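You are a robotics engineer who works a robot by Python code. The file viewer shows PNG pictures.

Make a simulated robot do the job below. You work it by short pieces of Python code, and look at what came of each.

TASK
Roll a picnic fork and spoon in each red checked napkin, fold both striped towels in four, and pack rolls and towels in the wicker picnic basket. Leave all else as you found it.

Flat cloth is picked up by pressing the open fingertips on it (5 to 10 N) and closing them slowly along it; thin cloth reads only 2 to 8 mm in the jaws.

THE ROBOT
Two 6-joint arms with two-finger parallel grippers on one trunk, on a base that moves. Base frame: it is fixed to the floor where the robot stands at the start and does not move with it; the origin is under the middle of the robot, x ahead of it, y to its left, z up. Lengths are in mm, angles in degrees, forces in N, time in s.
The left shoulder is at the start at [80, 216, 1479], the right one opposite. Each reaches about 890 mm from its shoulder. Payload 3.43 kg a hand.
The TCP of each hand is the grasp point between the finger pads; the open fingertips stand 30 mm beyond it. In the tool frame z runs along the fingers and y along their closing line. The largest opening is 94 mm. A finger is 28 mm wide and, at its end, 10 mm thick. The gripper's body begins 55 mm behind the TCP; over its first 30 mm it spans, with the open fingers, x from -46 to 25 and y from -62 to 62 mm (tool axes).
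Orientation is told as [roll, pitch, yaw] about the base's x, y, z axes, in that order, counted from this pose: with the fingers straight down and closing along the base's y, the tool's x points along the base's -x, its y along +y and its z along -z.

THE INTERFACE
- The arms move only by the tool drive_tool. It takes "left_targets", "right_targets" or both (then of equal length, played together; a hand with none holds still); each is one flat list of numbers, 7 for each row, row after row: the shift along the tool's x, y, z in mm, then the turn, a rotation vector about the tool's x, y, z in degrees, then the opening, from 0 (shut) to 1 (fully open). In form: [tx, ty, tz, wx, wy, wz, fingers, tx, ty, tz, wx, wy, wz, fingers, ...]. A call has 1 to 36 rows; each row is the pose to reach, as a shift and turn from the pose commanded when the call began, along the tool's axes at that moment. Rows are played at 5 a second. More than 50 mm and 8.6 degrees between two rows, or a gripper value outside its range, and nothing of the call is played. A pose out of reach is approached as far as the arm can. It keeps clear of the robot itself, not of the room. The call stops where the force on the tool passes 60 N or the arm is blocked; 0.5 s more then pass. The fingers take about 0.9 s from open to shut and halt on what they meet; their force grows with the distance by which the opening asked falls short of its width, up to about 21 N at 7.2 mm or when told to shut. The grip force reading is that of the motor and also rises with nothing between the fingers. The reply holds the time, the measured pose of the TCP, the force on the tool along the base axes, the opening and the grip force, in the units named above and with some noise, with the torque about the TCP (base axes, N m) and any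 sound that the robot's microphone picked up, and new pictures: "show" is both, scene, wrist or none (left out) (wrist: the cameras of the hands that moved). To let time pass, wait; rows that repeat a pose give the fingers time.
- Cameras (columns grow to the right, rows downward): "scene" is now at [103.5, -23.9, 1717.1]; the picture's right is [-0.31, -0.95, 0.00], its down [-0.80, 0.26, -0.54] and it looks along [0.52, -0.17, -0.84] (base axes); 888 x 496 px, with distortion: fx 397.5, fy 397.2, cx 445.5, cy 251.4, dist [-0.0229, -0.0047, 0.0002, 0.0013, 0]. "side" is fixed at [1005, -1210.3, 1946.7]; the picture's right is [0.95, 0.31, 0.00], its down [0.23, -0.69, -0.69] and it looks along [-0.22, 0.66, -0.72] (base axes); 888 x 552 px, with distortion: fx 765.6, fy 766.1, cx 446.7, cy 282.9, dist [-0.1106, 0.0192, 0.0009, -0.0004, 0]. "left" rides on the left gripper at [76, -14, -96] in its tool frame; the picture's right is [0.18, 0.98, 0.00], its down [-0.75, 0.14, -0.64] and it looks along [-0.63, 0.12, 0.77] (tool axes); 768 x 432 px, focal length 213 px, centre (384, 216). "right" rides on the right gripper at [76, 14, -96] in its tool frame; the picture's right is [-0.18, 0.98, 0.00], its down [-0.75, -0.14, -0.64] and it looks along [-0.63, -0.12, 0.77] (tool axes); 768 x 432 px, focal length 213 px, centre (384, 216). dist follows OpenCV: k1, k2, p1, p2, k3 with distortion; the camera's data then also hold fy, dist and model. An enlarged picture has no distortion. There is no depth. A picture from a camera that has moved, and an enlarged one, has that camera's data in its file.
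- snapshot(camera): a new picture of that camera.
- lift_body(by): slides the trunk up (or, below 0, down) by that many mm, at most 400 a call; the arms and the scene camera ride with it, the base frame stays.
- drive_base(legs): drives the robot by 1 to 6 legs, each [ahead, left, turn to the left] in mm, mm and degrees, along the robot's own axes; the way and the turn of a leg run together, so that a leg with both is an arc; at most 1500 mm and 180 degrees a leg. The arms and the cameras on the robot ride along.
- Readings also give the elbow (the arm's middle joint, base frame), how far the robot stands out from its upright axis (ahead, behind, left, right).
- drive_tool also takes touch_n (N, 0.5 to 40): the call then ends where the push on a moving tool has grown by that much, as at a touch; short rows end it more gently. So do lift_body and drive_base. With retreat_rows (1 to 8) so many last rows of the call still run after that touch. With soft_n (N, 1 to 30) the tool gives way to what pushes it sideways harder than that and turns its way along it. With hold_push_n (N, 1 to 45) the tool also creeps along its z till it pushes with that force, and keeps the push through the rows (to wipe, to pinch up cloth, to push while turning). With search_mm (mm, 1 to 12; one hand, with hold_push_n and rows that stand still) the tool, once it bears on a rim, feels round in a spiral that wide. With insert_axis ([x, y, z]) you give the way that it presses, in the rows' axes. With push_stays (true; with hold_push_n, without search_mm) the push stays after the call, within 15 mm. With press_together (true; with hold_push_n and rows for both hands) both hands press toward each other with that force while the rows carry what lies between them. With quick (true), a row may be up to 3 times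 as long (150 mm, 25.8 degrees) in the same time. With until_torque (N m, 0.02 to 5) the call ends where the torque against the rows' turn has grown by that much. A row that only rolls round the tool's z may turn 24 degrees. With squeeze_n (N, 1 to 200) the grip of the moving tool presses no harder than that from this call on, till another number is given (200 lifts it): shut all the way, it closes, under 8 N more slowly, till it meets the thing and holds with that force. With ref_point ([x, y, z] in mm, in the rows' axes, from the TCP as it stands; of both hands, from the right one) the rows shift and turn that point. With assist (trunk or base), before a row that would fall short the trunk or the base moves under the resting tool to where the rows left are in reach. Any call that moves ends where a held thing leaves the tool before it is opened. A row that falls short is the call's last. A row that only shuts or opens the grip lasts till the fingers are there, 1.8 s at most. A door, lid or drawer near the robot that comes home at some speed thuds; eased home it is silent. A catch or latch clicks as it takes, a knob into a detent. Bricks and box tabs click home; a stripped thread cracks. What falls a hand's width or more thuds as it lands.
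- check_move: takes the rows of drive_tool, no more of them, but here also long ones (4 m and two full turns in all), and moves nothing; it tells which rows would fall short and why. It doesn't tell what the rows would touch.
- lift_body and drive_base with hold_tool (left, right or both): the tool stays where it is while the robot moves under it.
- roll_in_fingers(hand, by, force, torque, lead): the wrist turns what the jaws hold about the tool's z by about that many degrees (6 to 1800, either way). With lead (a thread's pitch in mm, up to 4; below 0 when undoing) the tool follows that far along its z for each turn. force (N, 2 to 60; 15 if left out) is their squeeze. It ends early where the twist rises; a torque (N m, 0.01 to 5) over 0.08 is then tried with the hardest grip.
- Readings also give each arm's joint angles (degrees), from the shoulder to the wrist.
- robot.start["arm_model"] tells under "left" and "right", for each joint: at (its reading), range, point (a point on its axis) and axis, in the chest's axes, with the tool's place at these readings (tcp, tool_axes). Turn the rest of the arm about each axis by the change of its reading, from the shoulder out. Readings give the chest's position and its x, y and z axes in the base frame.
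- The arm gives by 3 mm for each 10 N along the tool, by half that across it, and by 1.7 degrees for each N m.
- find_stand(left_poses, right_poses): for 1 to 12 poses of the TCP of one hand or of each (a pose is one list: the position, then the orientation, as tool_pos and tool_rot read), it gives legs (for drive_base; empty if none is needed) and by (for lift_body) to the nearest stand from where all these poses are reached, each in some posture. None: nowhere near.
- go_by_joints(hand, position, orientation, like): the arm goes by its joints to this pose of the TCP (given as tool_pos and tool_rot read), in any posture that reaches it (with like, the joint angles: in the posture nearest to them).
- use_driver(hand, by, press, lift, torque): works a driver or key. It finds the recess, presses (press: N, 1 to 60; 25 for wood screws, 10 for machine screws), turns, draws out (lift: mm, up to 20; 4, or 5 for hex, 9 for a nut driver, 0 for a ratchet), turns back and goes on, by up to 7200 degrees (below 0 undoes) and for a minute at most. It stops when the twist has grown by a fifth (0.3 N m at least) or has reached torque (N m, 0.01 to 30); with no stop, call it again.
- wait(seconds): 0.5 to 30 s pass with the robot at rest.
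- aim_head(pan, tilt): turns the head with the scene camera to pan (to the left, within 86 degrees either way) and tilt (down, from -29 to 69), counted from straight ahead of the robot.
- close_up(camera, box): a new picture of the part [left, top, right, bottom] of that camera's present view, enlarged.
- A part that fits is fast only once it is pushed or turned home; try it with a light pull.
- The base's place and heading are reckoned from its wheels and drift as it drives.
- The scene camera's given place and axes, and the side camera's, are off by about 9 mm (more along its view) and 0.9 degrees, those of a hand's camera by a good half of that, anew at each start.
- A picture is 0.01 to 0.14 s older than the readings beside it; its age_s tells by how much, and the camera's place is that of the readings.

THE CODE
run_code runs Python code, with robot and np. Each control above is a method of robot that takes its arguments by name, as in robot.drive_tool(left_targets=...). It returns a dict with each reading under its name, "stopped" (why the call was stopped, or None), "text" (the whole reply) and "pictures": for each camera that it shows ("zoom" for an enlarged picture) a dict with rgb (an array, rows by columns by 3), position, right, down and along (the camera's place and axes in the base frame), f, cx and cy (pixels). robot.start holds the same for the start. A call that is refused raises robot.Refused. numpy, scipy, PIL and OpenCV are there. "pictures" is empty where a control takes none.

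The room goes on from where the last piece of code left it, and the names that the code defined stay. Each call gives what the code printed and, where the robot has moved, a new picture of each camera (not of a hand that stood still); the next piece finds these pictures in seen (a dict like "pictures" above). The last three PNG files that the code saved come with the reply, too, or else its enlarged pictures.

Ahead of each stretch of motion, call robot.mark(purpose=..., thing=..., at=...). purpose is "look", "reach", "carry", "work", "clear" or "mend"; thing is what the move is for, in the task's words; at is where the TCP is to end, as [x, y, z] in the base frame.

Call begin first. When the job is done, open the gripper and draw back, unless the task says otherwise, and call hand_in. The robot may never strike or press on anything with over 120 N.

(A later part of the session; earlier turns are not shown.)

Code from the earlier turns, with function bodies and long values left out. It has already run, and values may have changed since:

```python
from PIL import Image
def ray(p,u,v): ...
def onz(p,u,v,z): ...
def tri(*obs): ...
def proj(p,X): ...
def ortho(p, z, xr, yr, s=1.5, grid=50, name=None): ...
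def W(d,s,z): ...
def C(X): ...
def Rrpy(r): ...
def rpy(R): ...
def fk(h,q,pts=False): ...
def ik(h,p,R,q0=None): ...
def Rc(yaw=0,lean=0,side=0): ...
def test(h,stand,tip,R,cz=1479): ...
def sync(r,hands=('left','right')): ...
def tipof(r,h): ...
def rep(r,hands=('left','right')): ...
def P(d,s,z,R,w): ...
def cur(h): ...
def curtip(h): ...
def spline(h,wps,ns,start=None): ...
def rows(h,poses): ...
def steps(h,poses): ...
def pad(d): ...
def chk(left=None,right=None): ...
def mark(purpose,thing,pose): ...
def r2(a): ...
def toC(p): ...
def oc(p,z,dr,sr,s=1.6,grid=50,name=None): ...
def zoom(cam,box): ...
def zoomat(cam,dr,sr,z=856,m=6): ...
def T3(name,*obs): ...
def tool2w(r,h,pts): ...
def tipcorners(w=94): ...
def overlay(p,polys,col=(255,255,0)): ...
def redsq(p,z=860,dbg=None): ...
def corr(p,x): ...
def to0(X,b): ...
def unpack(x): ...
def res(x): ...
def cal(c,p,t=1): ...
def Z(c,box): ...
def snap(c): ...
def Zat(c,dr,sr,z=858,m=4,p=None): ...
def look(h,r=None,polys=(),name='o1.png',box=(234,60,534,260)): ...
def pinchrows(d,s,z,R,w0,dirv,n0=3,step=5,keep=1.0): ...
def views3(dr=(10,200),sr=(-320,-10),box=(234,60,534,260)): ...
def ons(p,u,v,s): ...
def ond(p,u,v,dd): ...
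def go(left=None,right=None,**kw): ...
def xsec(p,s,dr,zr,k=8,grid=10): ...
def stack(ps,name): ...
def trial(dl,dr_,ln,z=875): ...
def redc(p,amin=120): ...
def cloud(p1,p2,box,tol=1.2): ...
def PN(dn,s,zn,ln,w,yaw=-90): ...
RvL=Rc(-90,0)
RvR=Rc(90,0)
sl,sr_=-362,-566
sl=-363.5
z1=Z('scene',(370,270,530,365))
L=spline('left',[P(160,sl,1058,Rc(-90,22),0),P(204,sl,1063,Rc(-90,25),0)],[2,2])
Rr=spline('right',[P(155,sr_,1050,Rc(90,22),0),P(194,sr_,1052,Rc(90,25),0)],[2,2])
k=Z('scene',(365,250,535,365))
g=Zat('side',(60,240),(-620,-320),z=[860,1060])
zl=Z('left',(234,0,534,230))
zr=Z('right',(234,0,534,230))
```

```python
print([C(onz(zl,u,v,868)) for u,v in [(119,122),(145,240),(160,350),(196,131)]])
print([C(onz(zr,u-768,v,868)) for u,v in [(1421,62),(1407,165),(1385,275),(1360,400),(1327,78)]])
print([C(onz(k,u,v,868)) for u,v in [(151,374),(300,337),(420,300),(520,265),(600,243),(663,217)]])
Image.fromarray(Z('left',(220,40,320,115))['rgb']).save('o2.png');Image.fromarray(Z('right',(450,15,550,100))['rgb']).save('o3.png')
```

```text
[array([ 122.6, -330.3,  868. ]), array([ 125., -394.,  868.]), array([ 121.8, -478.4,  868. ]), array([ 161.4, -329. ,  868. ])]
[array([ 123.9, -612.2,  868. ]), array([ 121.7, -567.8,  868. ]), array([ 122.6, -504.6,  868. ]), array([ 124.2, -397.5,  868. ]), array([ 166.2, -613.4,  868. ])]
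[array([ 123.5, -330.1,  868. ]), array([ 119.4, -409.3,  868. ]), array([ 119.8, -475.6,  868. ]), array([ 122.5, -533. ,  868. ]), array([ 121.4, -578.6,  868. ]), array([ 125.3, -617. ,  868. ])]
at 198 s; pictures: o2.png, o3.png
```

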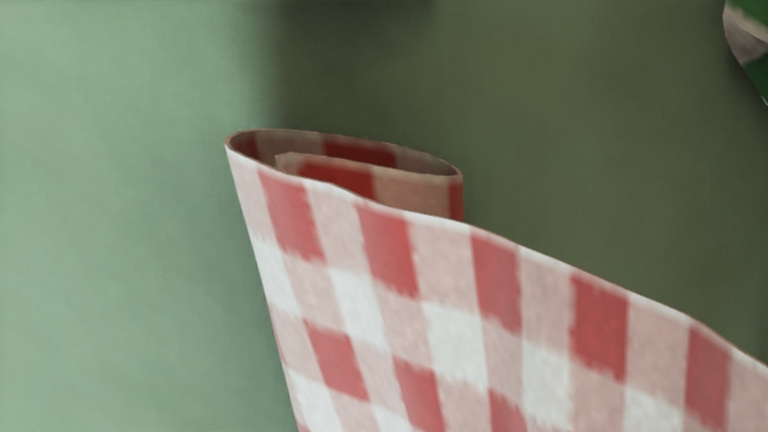

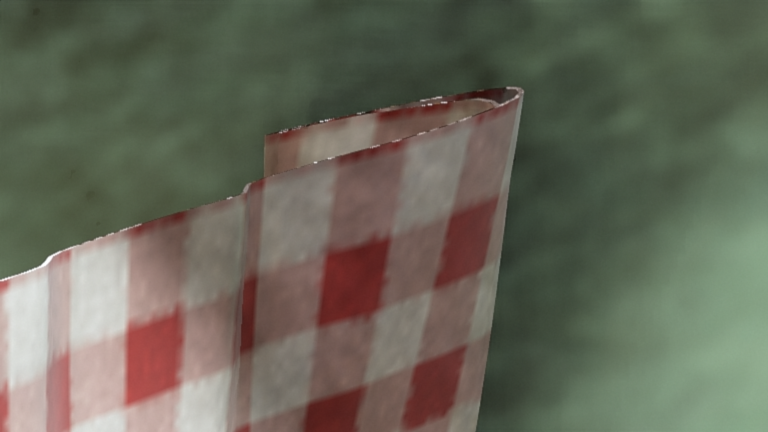

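```python
def arc(pd,pz,r,e): return pd+r*np.cos(np.radians(e)),pz+r*np.sin(np.radians(e))
L=spline('left',[P(arc(128,876,199,e)[0],sl,arc(128,876,199,e)[1],Rc(-90,ln),0) for e,ln in((50,24),(32,22),(15,20))],[3,3,3])
Rr=spline('right',[P(arc(122,872,194,e)[0],sr_,arc(122,872,194,e)[1],Rc(90,ln),0) for e,ln in((49,24),(29,22),(10,20))],[3,3,3])
c=chk(L,Rr)
r=go(L,Rr)
cl,cr=curtip('left'),curtip('right')
r=go([P(cl[0],sl,cl[2],Rc(-90,20),22)],[P(cr[0],sr_,cr[2],Rc(90,20),22)])
mark('reach','napkin roll',P(143,-557,863,RvR,56))
L=spline('left',[P(305,sl,945,Rc(-90,17),30),P(210,-364,935,Rc(-90,7),48),P(143,-365,905,RvL,54)],[2,3,3])
Rr=spline('right',[P(298,sr_,928,Rc(90,17),30),P(208,-561,928,Rc(90,7),50),P(145,-558,905,RvR,56)],[2,3,3])
r=go(L,Rr)
zl,zr,g,k=views3((90,350),(-640,-300),box=(234,50,534,240))
```

```text
{'left': (9, (np.float64(21.4), np.float64(0.7))), 'right': (9, (np.float64(23.4), np.float64(0.7)))} every row is in reach
t 200.2 stopped None
  left tip [ 319.2 -363.6  925.9] rot [19.6, 0.4, -82.0] F [-0.7, -3.6, -1.4] w 1.7 g 21.6 q [-25.2, 34.6, 0.0, 52.3, -9.1, -69.4, -63.2]
  right tip [ 314.  -566.3  907.1] rot [-20.0, 0.1, 97.5] F [1.1, 2.7, -0.2] w 1.7 g 21.8 q [0.4, 22.4, 0.0, 68.9, -0.2, -71.3, -89.7]
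t 201.0 stopped None
  left tip [ 320.3 -362.3  925.4] rot [19.6, 0.4, -82.0] F [-0.4, -0.4, -1.0] w 21.7 g 0.1 q [-25.1, 34.6, 0.0, 52.3, -9.1, -69.3, -63.4]
  right tip [ 314.1 -567.4  906.4] rot [-19.9, 0.1, 97.5] F [0.9, 0.1, -0.2] w 21.7 g 0.0 q [0.5, 22.4, 0.0, 68.9, -0.2, -71.3, -89.8]
t 203.6 stopped None
  left tip [ 142.7 -364.7  904.1] rot [-0.3, 0.5, -82.2] F [0.3, 0.4, -1.3] w 54.7 g 0.1 q [-30.4, 17.8, 0.0, 77.8, -0.3, -96.1, -60.1]
  right tip [ 145.9 -558.1  905.9] rot [0.0, 0.3, 97.6] F [0.4, 0.7, -1.7] w 56.8 g 0.0 q [-0.9, 7.3, 0.0, 92.4, -0.4, -99.7, -88.5]
at 204 s; pictures: scene, right, left, side, o1.png, o2.png, o3.png
```

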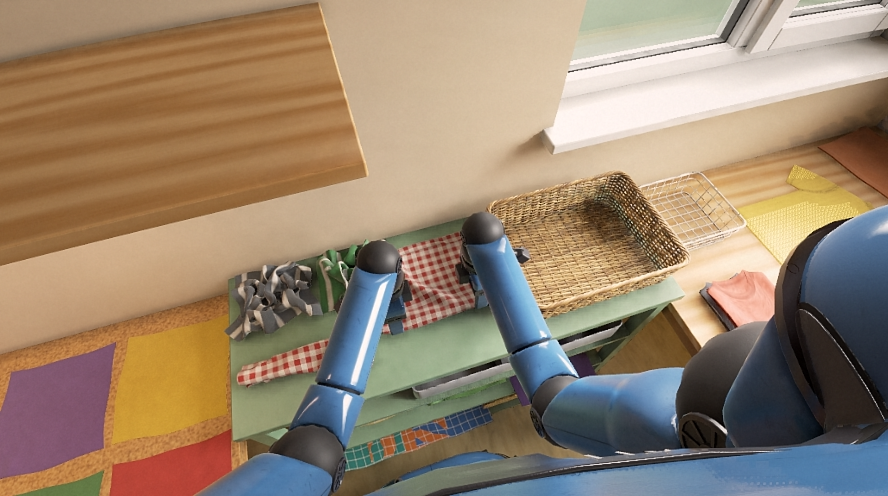

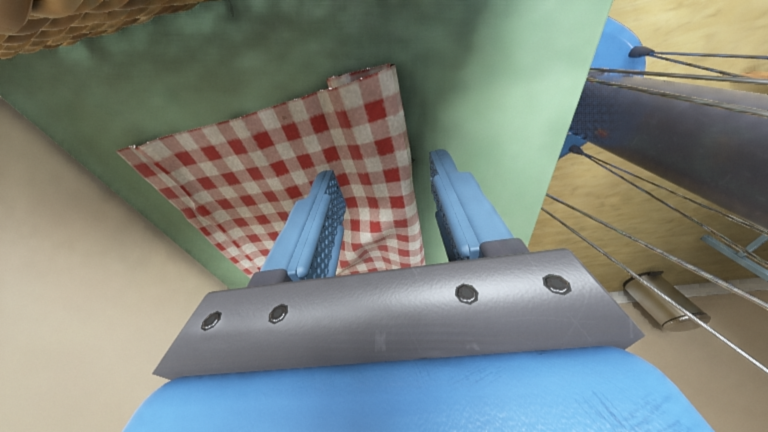

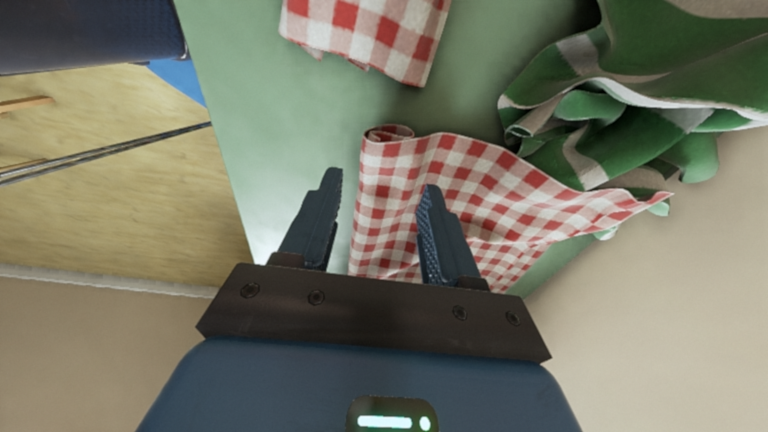

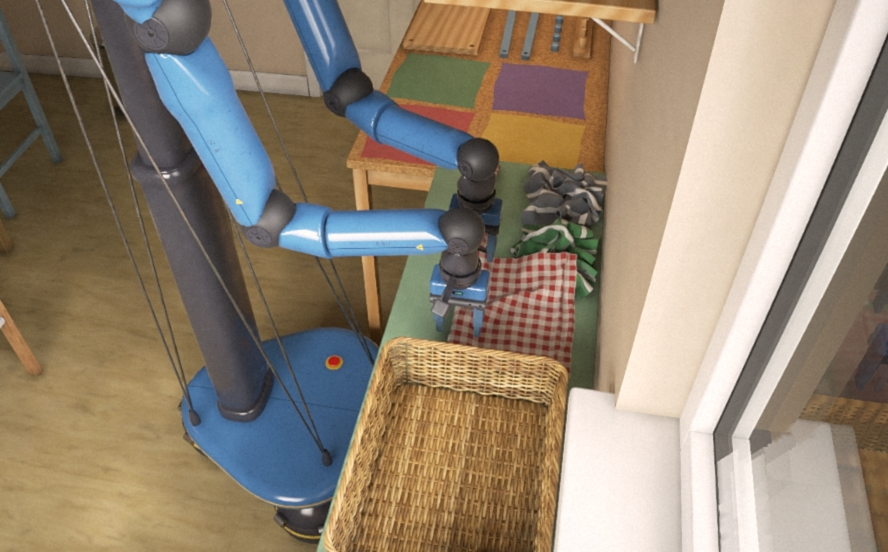

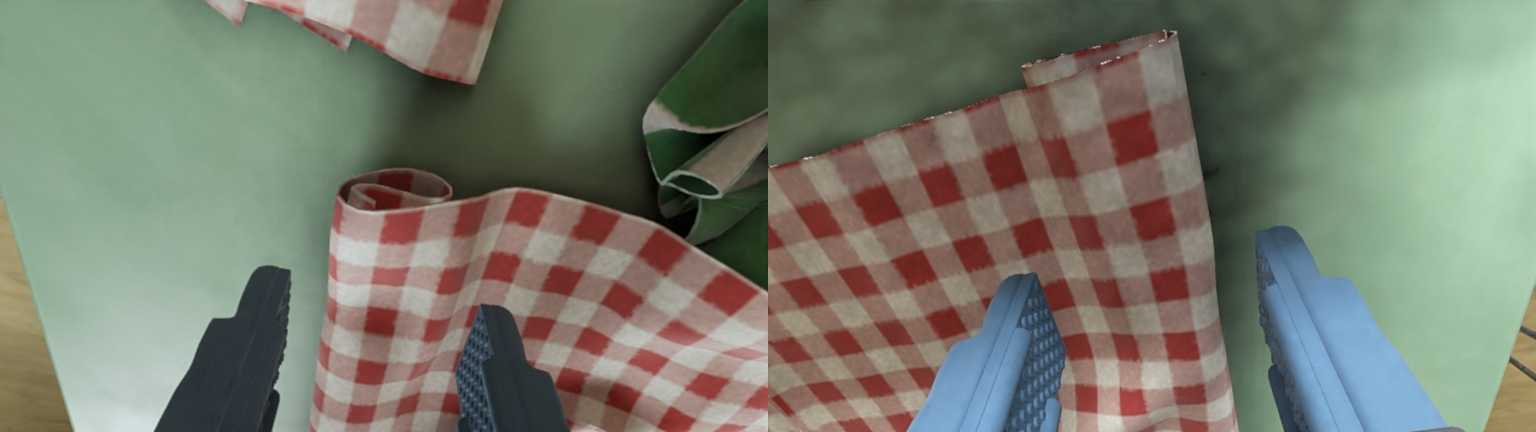

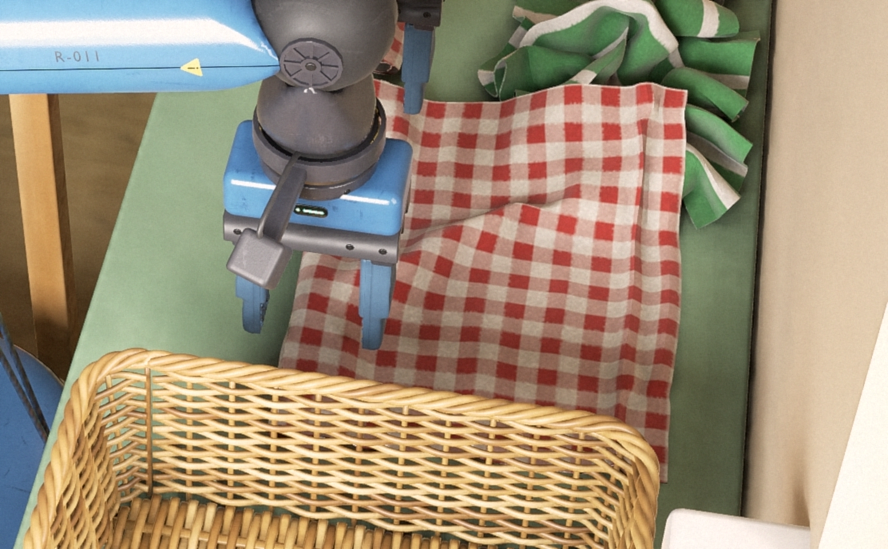

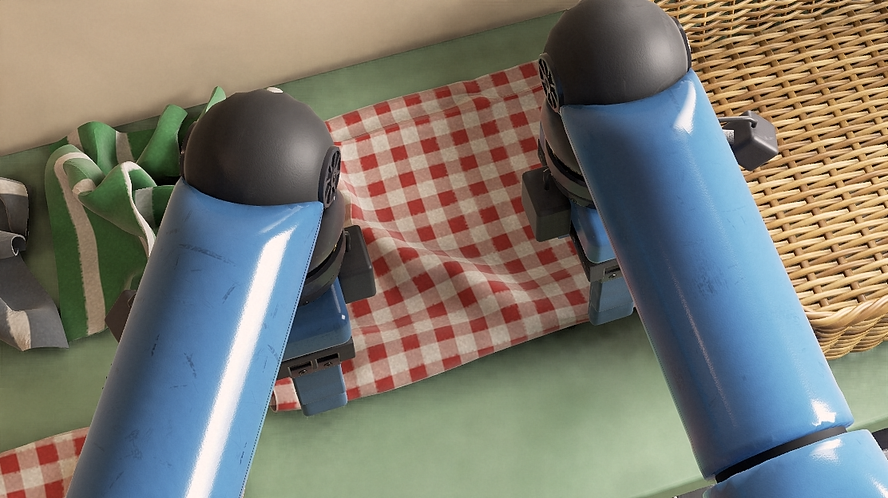

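```python
for z in (868,874):
    print(z,[C(onz(zl,u,v,z)) for u,v in [(337,195),(330,260),(320,340),(312,420),(452,190)]])
    print(z,[C(onz(zr,u-768,v,z)) for u,v in [(1178,33),(1196,140),(1212,230),(1226,350),(1022,68)]])
Image.fromarray(np.hstack([oc(zl,872,(100,200),(-420,-300),5,10),oc(zr,872,(100,200),(-630,-510),5,10)])).save('o1.png')
Image.fromarray(np.vstack([oc(k,864,(100,380),(-640,-290),2.2,20),oc(g,864,(100,380),(-640,-290),2.2,20)])).save('o2.png')
```

```text
868 [array([ 122.3, -340.9,  868. ]), array([ 122.9, -364.4,  868. ]), array([ 123.2, -400.1,  868. ]), array([ 124.4, -446. ,  868. ]), array([ 159. , -331.9,  868. ])]
868 [array([ 128.7, -612.3,  868. ]), array([ 127.5, -585.7,  868. ]), array([ 126. , -557.2,  868. ]), array([ 126.1, -506.8,  868. ]), array([ 171.6, -612.8,  868. ])]
874 [array([ 122.6, -338.8,  874. ]), array([ 123.1, -361.4,  874. ]), array([ 123.4, -395.8,  874. ]), array([ 124.6, -440. ,  874. ]), array([ 157.9, -330.2,  874. ])]
874 [array([ 128.9, -612.8,  874. ]), array([ 127.7, -587.2,  874. ]), array([ 126.3, -559.8,  874. ]), array([ 126.4, -511.4,  874. ]), array([ 170.1, -613.2,  874. ])]
at 204 s; pictures: o1.png, o2.png
```

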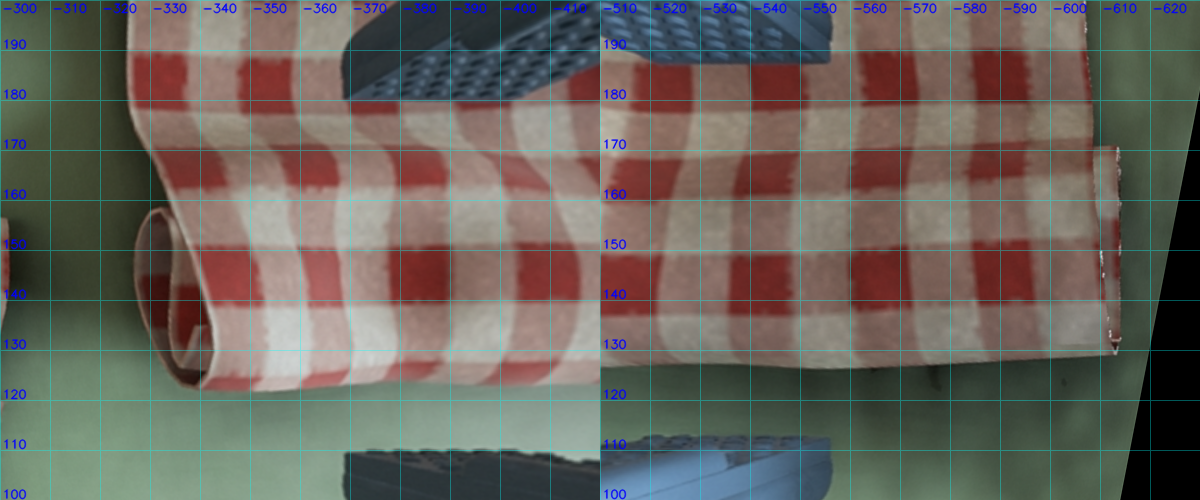

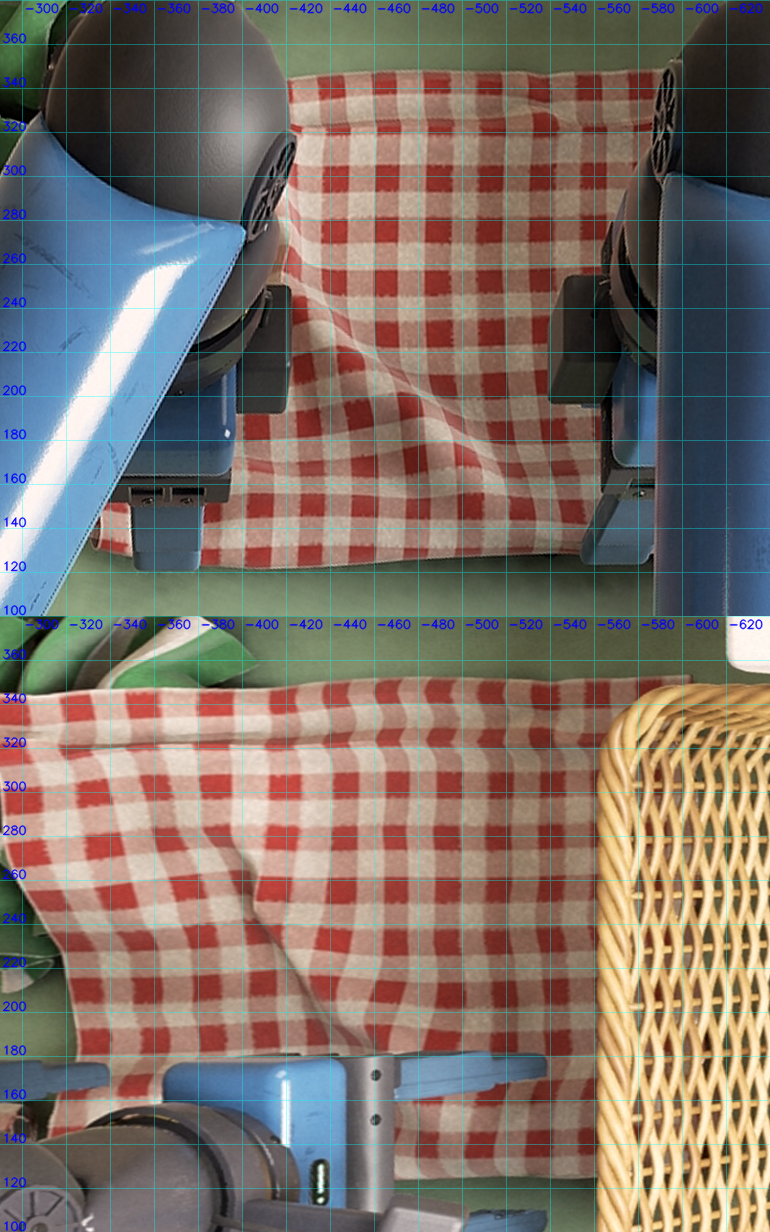

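```python
sl,sr_=-365,-556
pl=P(141.5,sl,862.8,RvL,48);pr=P(147.5,sr_,862.8,RvR,53)
mark('reach','napkin roll',pl)
r=go(spline('left',[P(142,sl,878,RvL,52),pl],[2,3]),spline('right',[P(147.5,sr_,878,RvR,56),pr],[2,3]))
r=go([P(141.5,sl,862.8,RvL,0)],[P(147.5,sr_,862.8,RvR,0)],squeeze_n=8)
zl,zr,g,k=views3((90,250),(-640,-300),box=(284,60,484,220))
```

```text
t 205.1 stopped None
  left tip [ 140.6 -364.6  862.4] rot [-0.4, 0.6, -82.2] F [-0.3, -0.4, -1.9] w 47.7 g 0.1 q [-30.5, 18.2, 0.0, 69.7, -0.3, -88.5, -60.0]
  right tip [ 148.7 -556.4  863.8] rot [0.1, 0.0, 97.6] F [-0.3, 0.3, -0.4] w 53.8 g 0.0 q [-0.9, 8.0, 0.0, 84.0, -0.1, -92.1, -88.4]
t 207.1 stopped None
  left tip [ 140.9 -364.4  862.5] rot [-0.3, 0.5, -82.2] F [0.1, -0.4, -1.7] w 26.7 g 7.9 q [-30.4, 18.2, 0.0, 69.8, -0.3, -88.4, -60.0]
  right tip [ 148.8 -556.3  864.1] rot [0.1, 0.1, 97.6] F [-0.5, 0.8, 0.9] w 39.6 g 6.7 q [-0.9, 8.0, 0.0, 84.0, -0.1, -92.1, -88.4]
at 207 s; pictures: scene, right, left, side, o1.png, o2.png, o3.png
```

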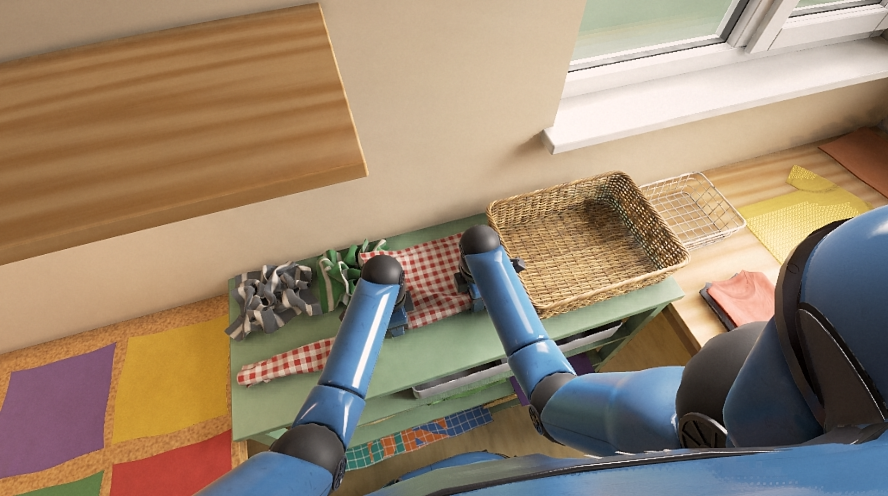

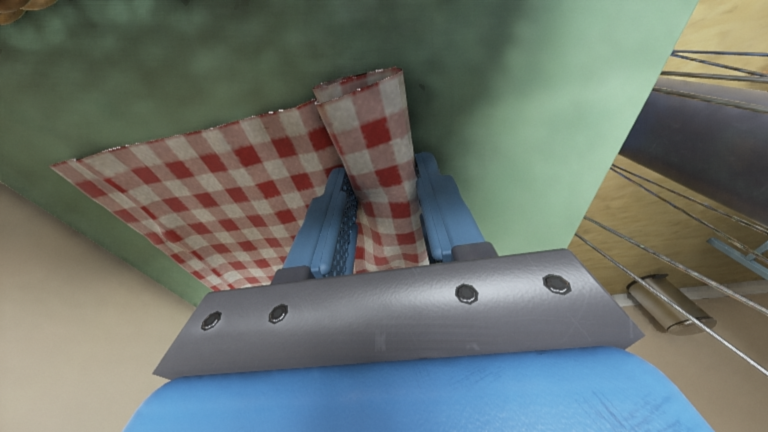

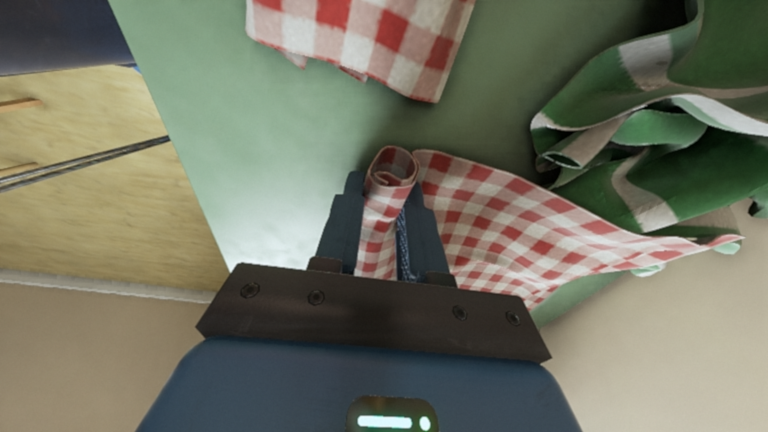

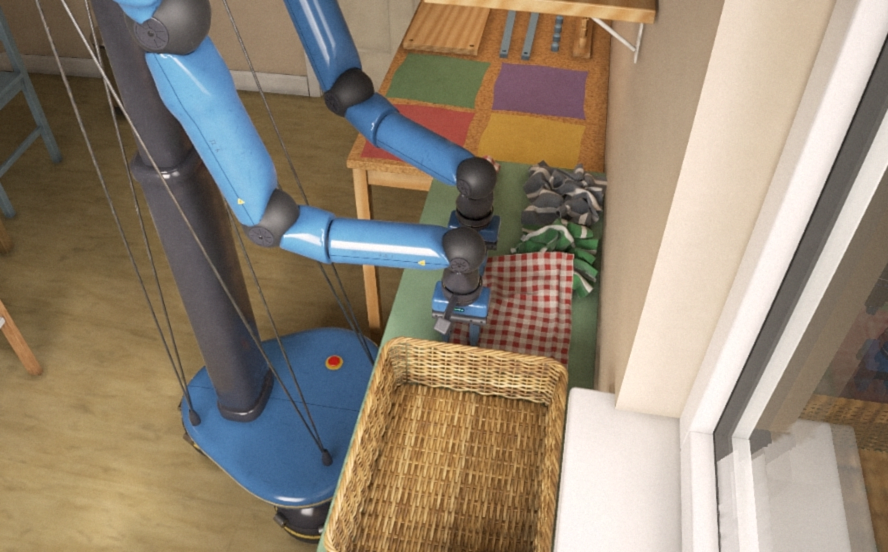

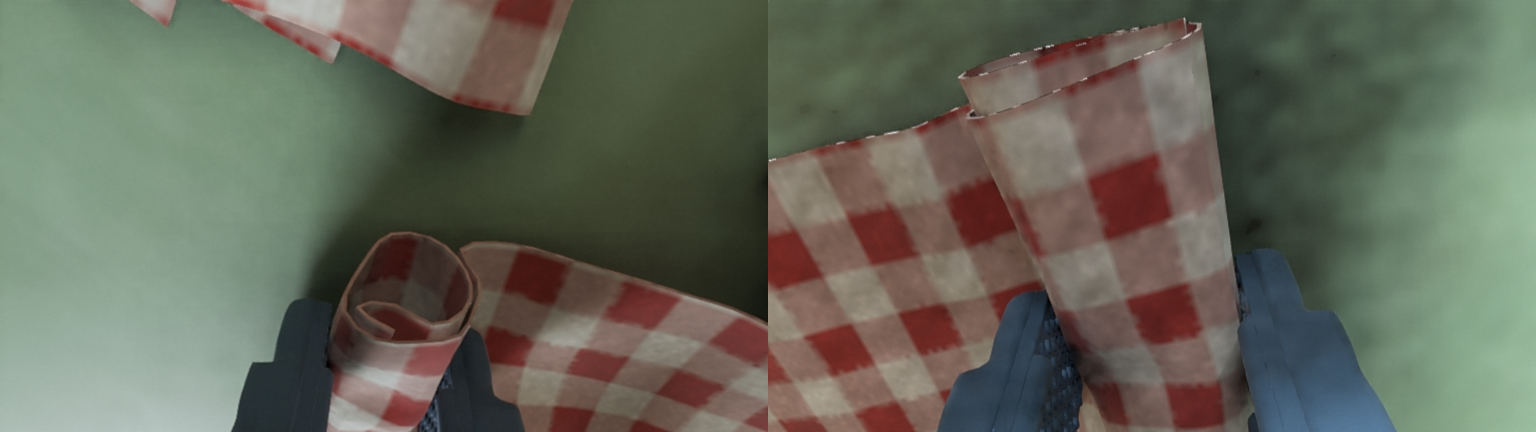

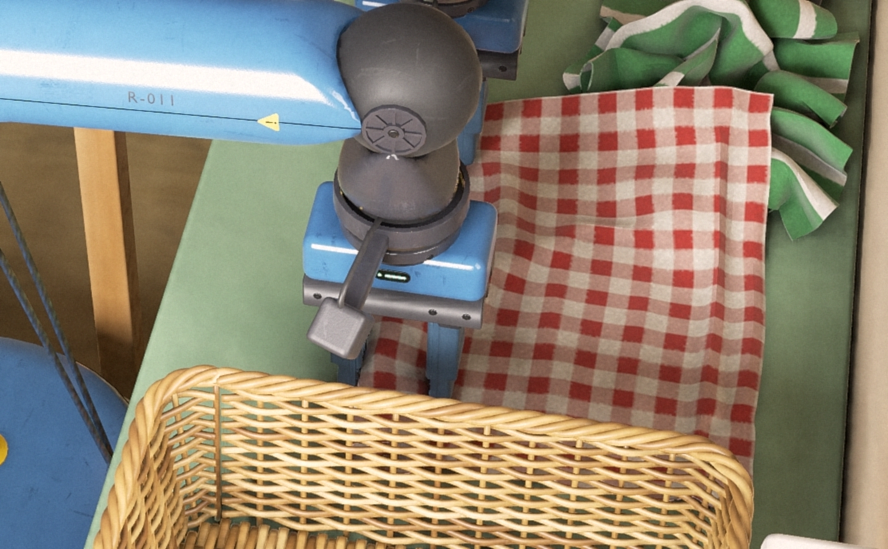

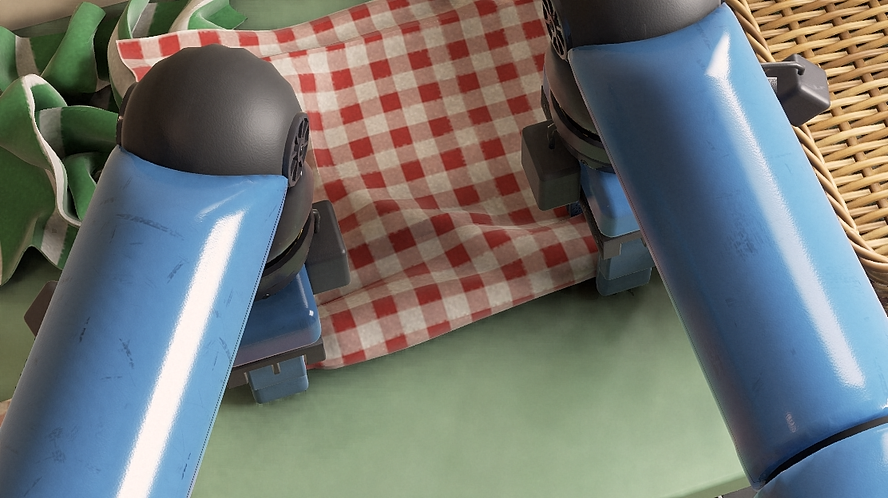

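```python
def two(wps,ns,sl,sr,w=0,off=(0,0)):
    L=spline('left',[P(d+off[0],sl+ds,z,Rc(-90,ln),w) for d,ds,z,ln in wps],ns)
    R=spline('right',[P(d+off[1],sr+ds,z,Rc(90,ln),w) for d,ds,z,ln in wps],ns)
    return L,R
L,Rr=two([(146,0,885,1),(135,-2,965,10),(95,-5,1040,21),(50,-8,1068,26)],[2,3,3,3],sl,sr_,off=(-2,2))
c=chk(L,Rr)
```

```text
{'left': (11, (np.float64(31.6), np.float64(3.7))), 'right': (11, (np.float64(31.6), np.float64(3.7)))} every row is in reach
at 207 s; pictures: scene, side
```

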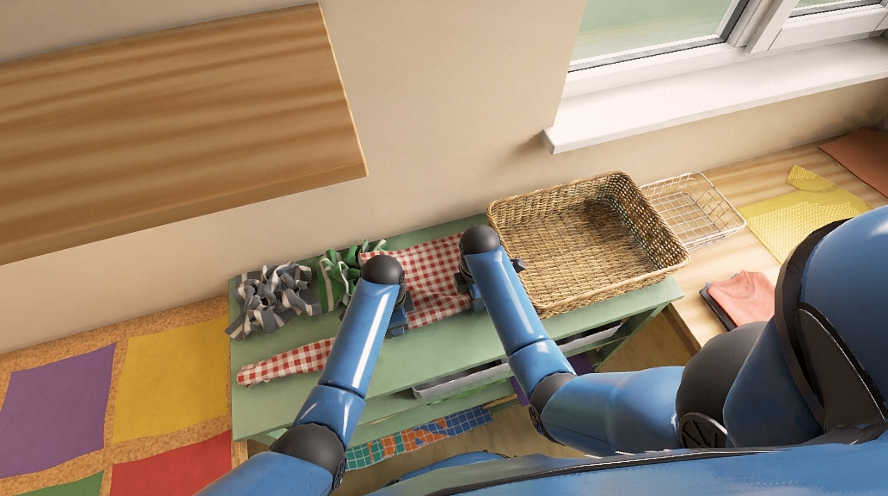

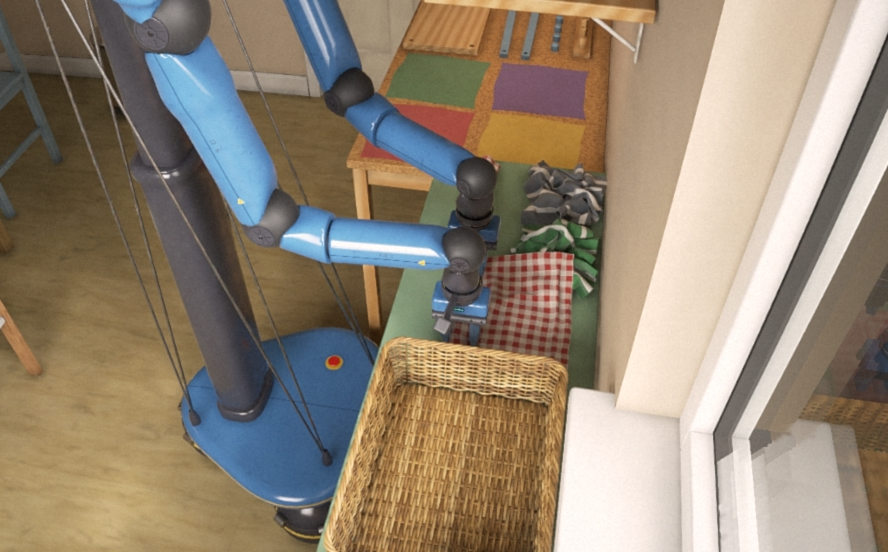

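```python
mark('work','napkin roll',L[-1])
r=go(L,Rr)
g=Zat('side',(0,160),(-620,-320),z=[860,1090]);k=Zat('scene',(0,160),(-620,-320),z=[860,1090])
Image.fromarray(g['rgb']).save('o2.png');Image.fromarray(k['rgb']).save('o3.png')
zl=Z('left',(284,20,534,230));zr=Z('right',(234,0,484,230))
Image.fromarray(np.hstack([zl['rgb'],zr['rgb']])).save('o1.png')
```

```text
t 208.4 stopped stopped in row 4 (right hand): the held thing left the tool; the commanded pose is now the measured one
  left tip [ 137.2 -366.1  930.4] rot [5.9, 0.7, -82.2] F [0.7, -0.4, -0.9] w 16.2 g 0.0 q [-32.5, 14.0, 0.0, 87.6, -3.7, -97.0, -58.7]
  right tip [ 142.9 -556.9  932. ] rot [-6.7, 0.2, 97.5] F [0.3, -0.5, -1.8] w 21.8 g 0.2 q [-1.0, 3.2, 0.0, 101.7, -0.4, -98.3, -88.3]
at 209 s; pictures: scene, right, left, side, o2.png, o3.png, o1.png
```

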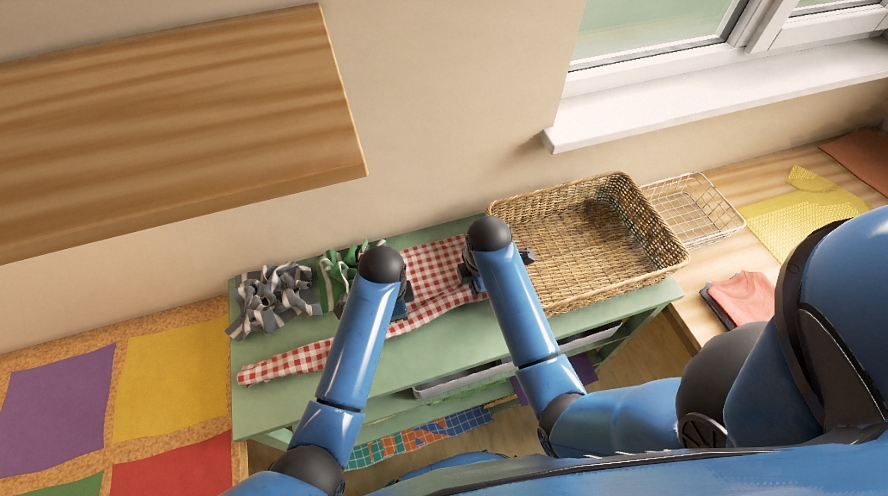

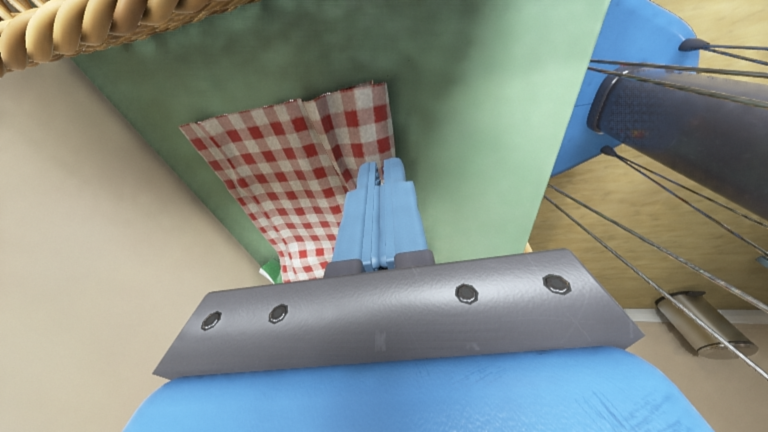

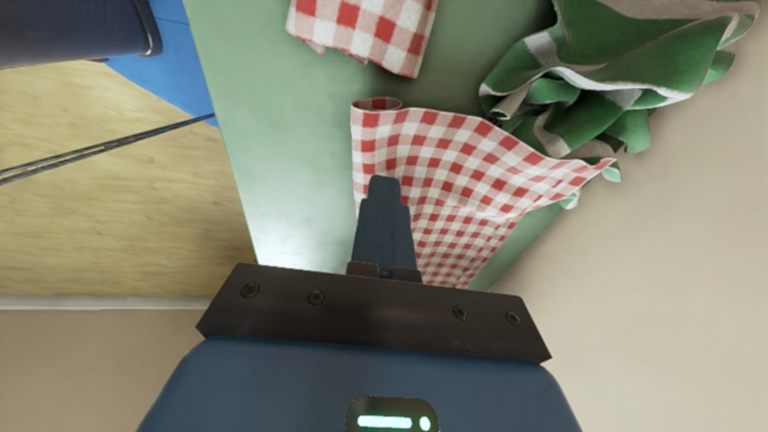

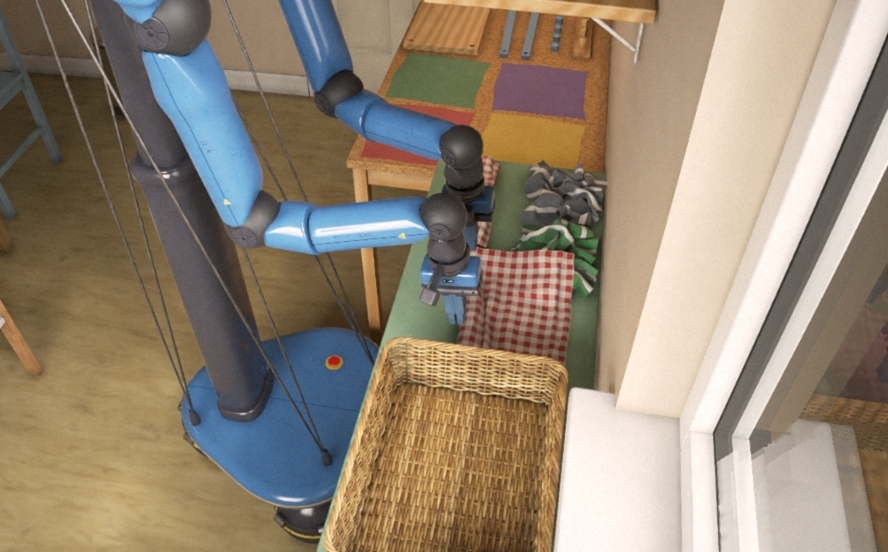

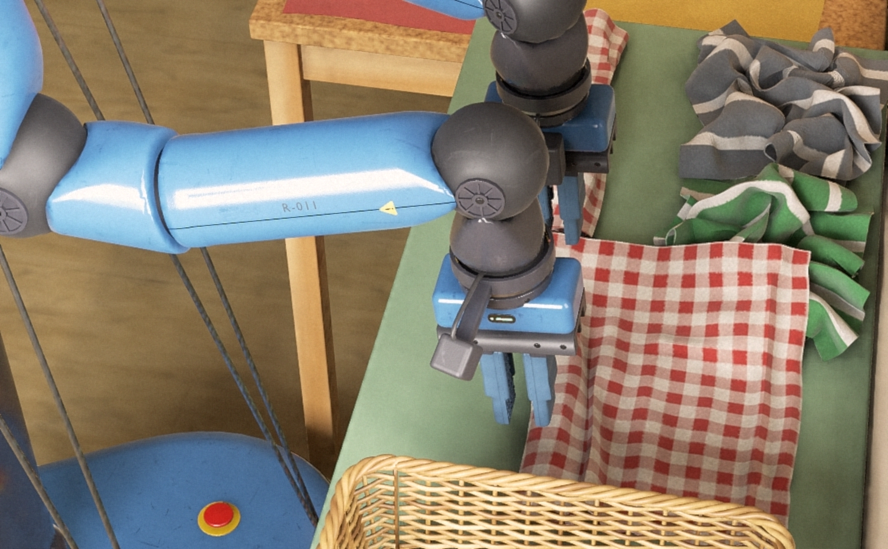

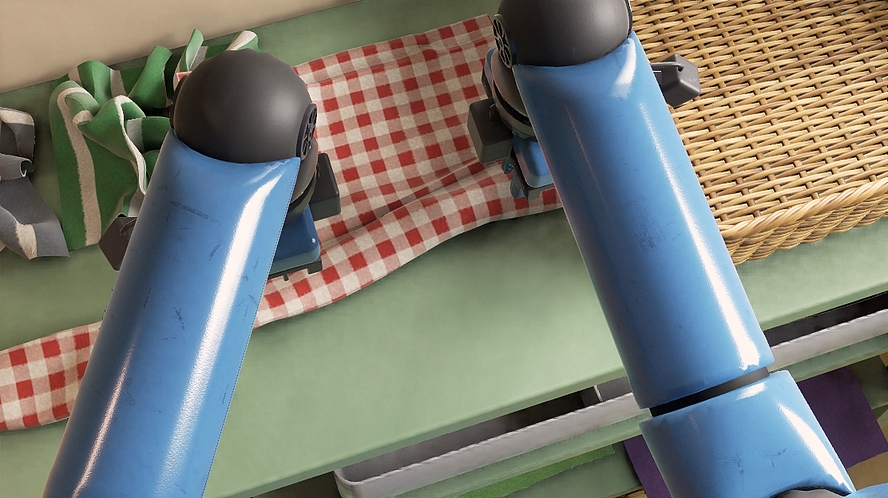

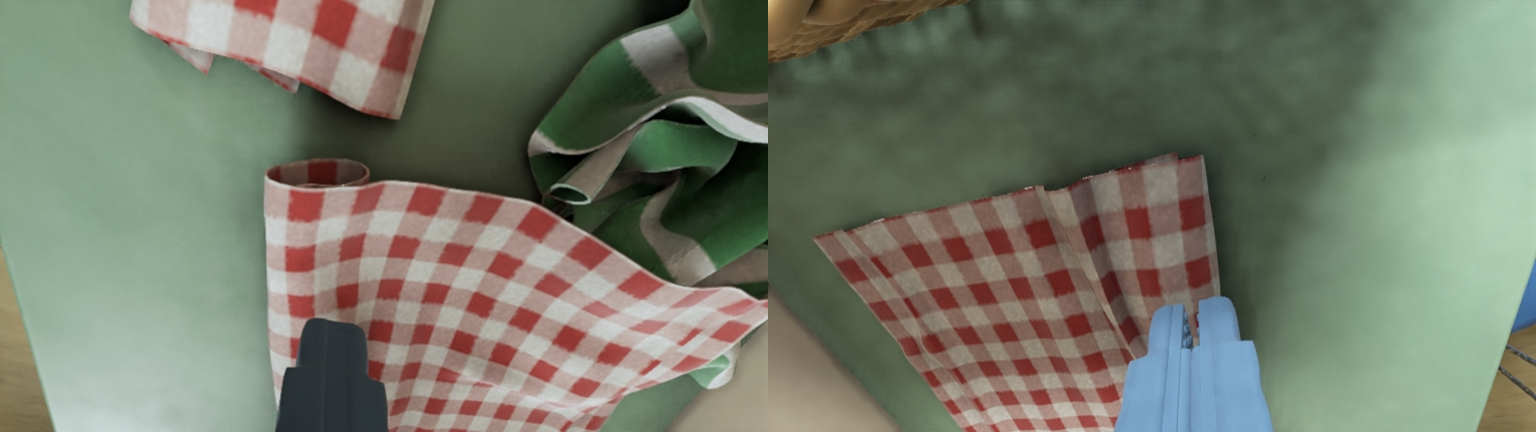

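```python
print(r['text'][-1200:])
r0=robot.check_move(left_targets=[0,0,0,0,0,0,0]);
zl=Z('left',(320,80,450,180));zr=Z('right',(270,60,430,180))
Image.fromarray(np.hstack([zl['rgb'],zr['rgb']])).save('o1.png')
k=Zat('scene',(110,230),(-620,-320),z=[860,890]);Image.fromarray(k['rgb']).save('o2.png')
g=Zat('side',(110,230),(-600,-400),z=[860,890]);Image.fromarray(g['rgb']).save('o3.png')
```

```text
time_s: 208.4
left_tool_pos: [717.3, -174.4, 960.2]
left_tool_rot: [5.9, 0.7, -82.2]
left_ft_force: [0.7, -0.4, -0.9]
left_moment: [-0.27, 0.14, 0.03]
left_width: 16.2
left_grasp_force: 0.0
left_joint angles: [-32.5, 14.0, 0.0, 87.6, -3.7, -97.0, -58.7]
left_elbow: [408.0, -49.0, 1136.0]
right_tool_pos: [748.4, -362.2, 961.8]
right_tool_rot: [-6.7, 0.2, 97.5]
right_ft_force: [0.3, -0.5, -1.8]
right_moment: [-0.13, 0.0, -0.08]
right_width: 21.8
right_grasp_force: 0.2
right_joint angles: [-1.0, 3.2, 0.0, 101.7, -0.4, -98.3, -88.3]
right_elbow: [414.0, -416.0, 1119.0]
left joints allow a turn about the tool's z of: [110.0, -230.0]
right joints allow a turn about the tool's z of: [260.0, -80.0]
trunk travel left (down, up): [-810.0, 30.0]
robot x, y, heading: [247.9, -222.4, 8.0]
stands out: [520.0, 400.0, 360.0, 370.0]
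chest position: [245.3, -223.4, 1478.8]
chest axes: [[0.9896, 0.1439, 0.0013], [-0.1439, 0.9896, 0.0], [-0.0013, -0.0001, 1.0]]
head pan, tilt: [-18.0, 57.1]
stopped in row 4 (right hand): the held thing left the tool; the commanded pose is now the measured one
at 209 s; pictures: scene, side, o1.png, o2.png, o3.png
```

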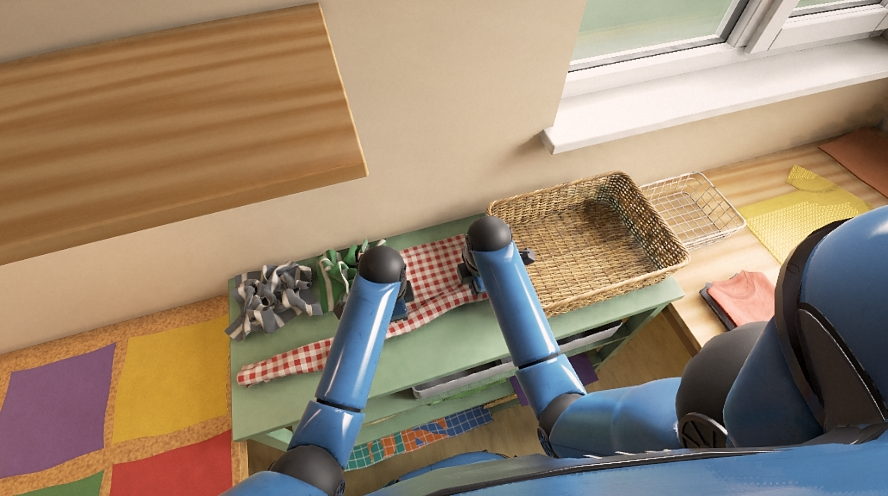

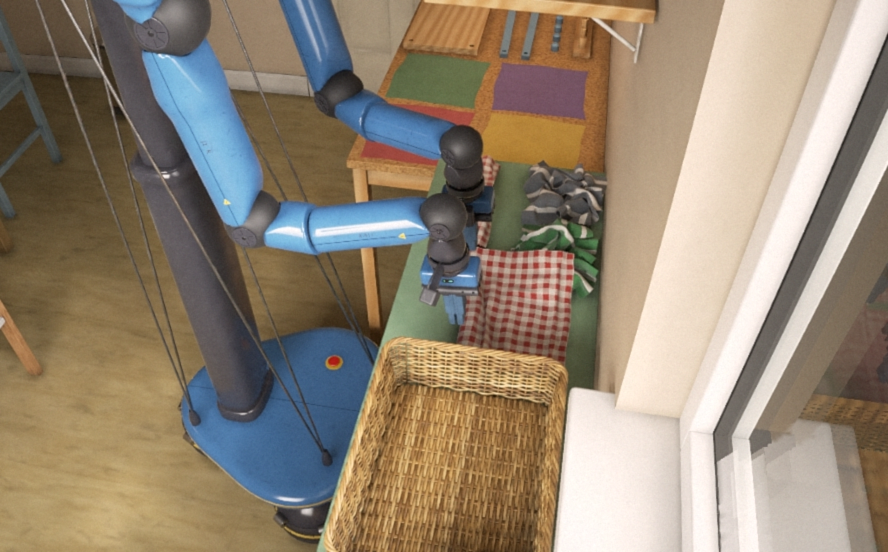

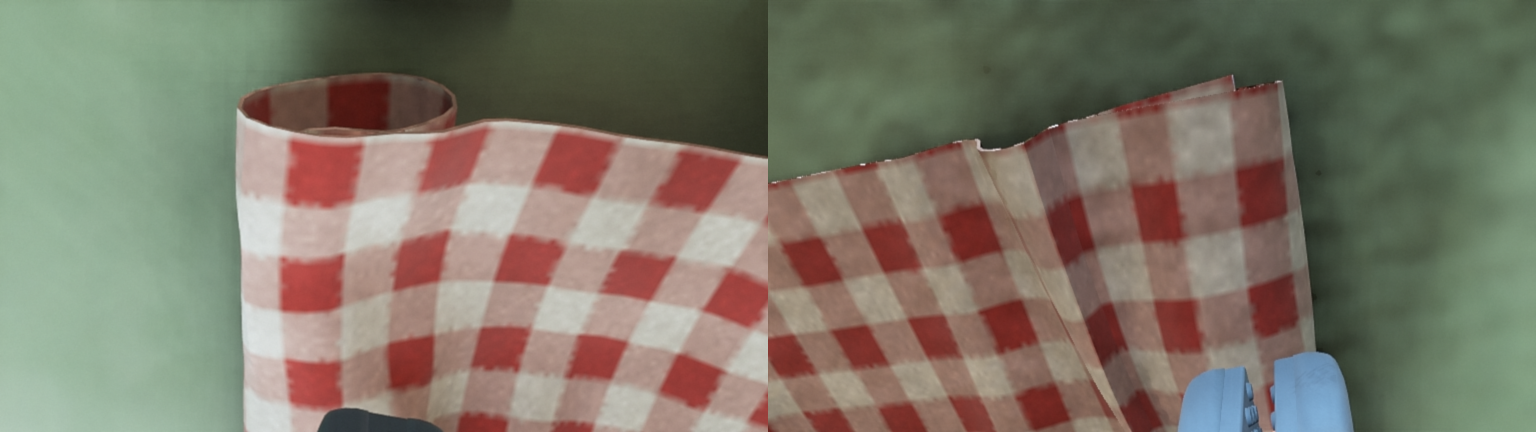

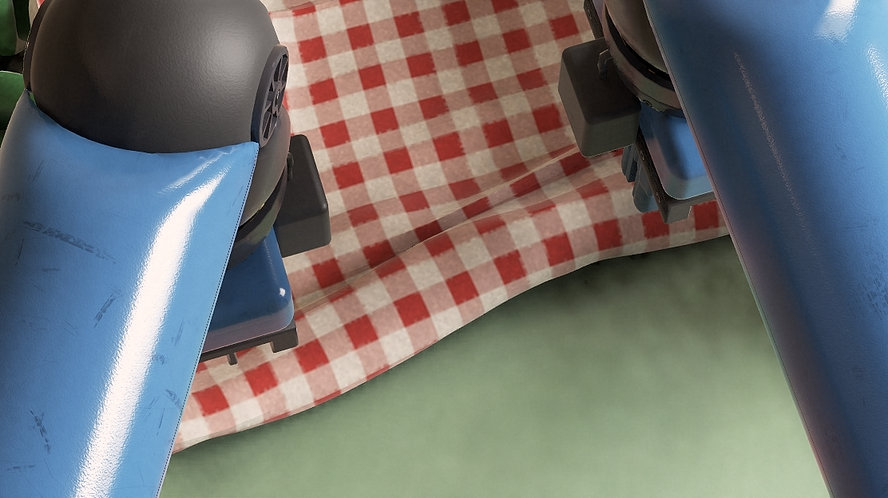

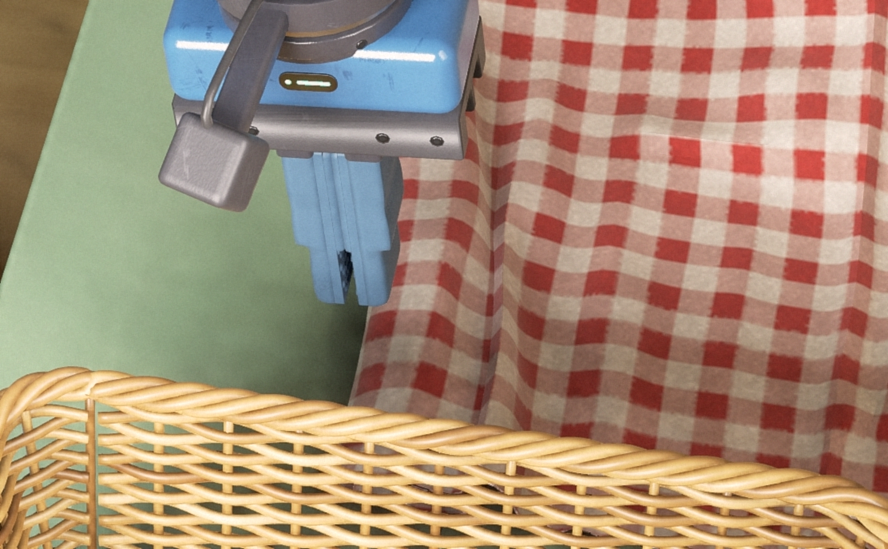

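```python
zr=Z('right',(270,60,450,280));zl=Z('left',(320,80,500,280))
Image.fromarray(np.vstack([oc(k,870,(100,230),(-640,-300),3.5,10),oc(g,870,(100,230),(-640,-300),3.5,10),oc(zr,870,(100,230),(-640,-300),3.5,10)])).save('o1.png')
```

```text
at 209 s; pictures: o1.png
```

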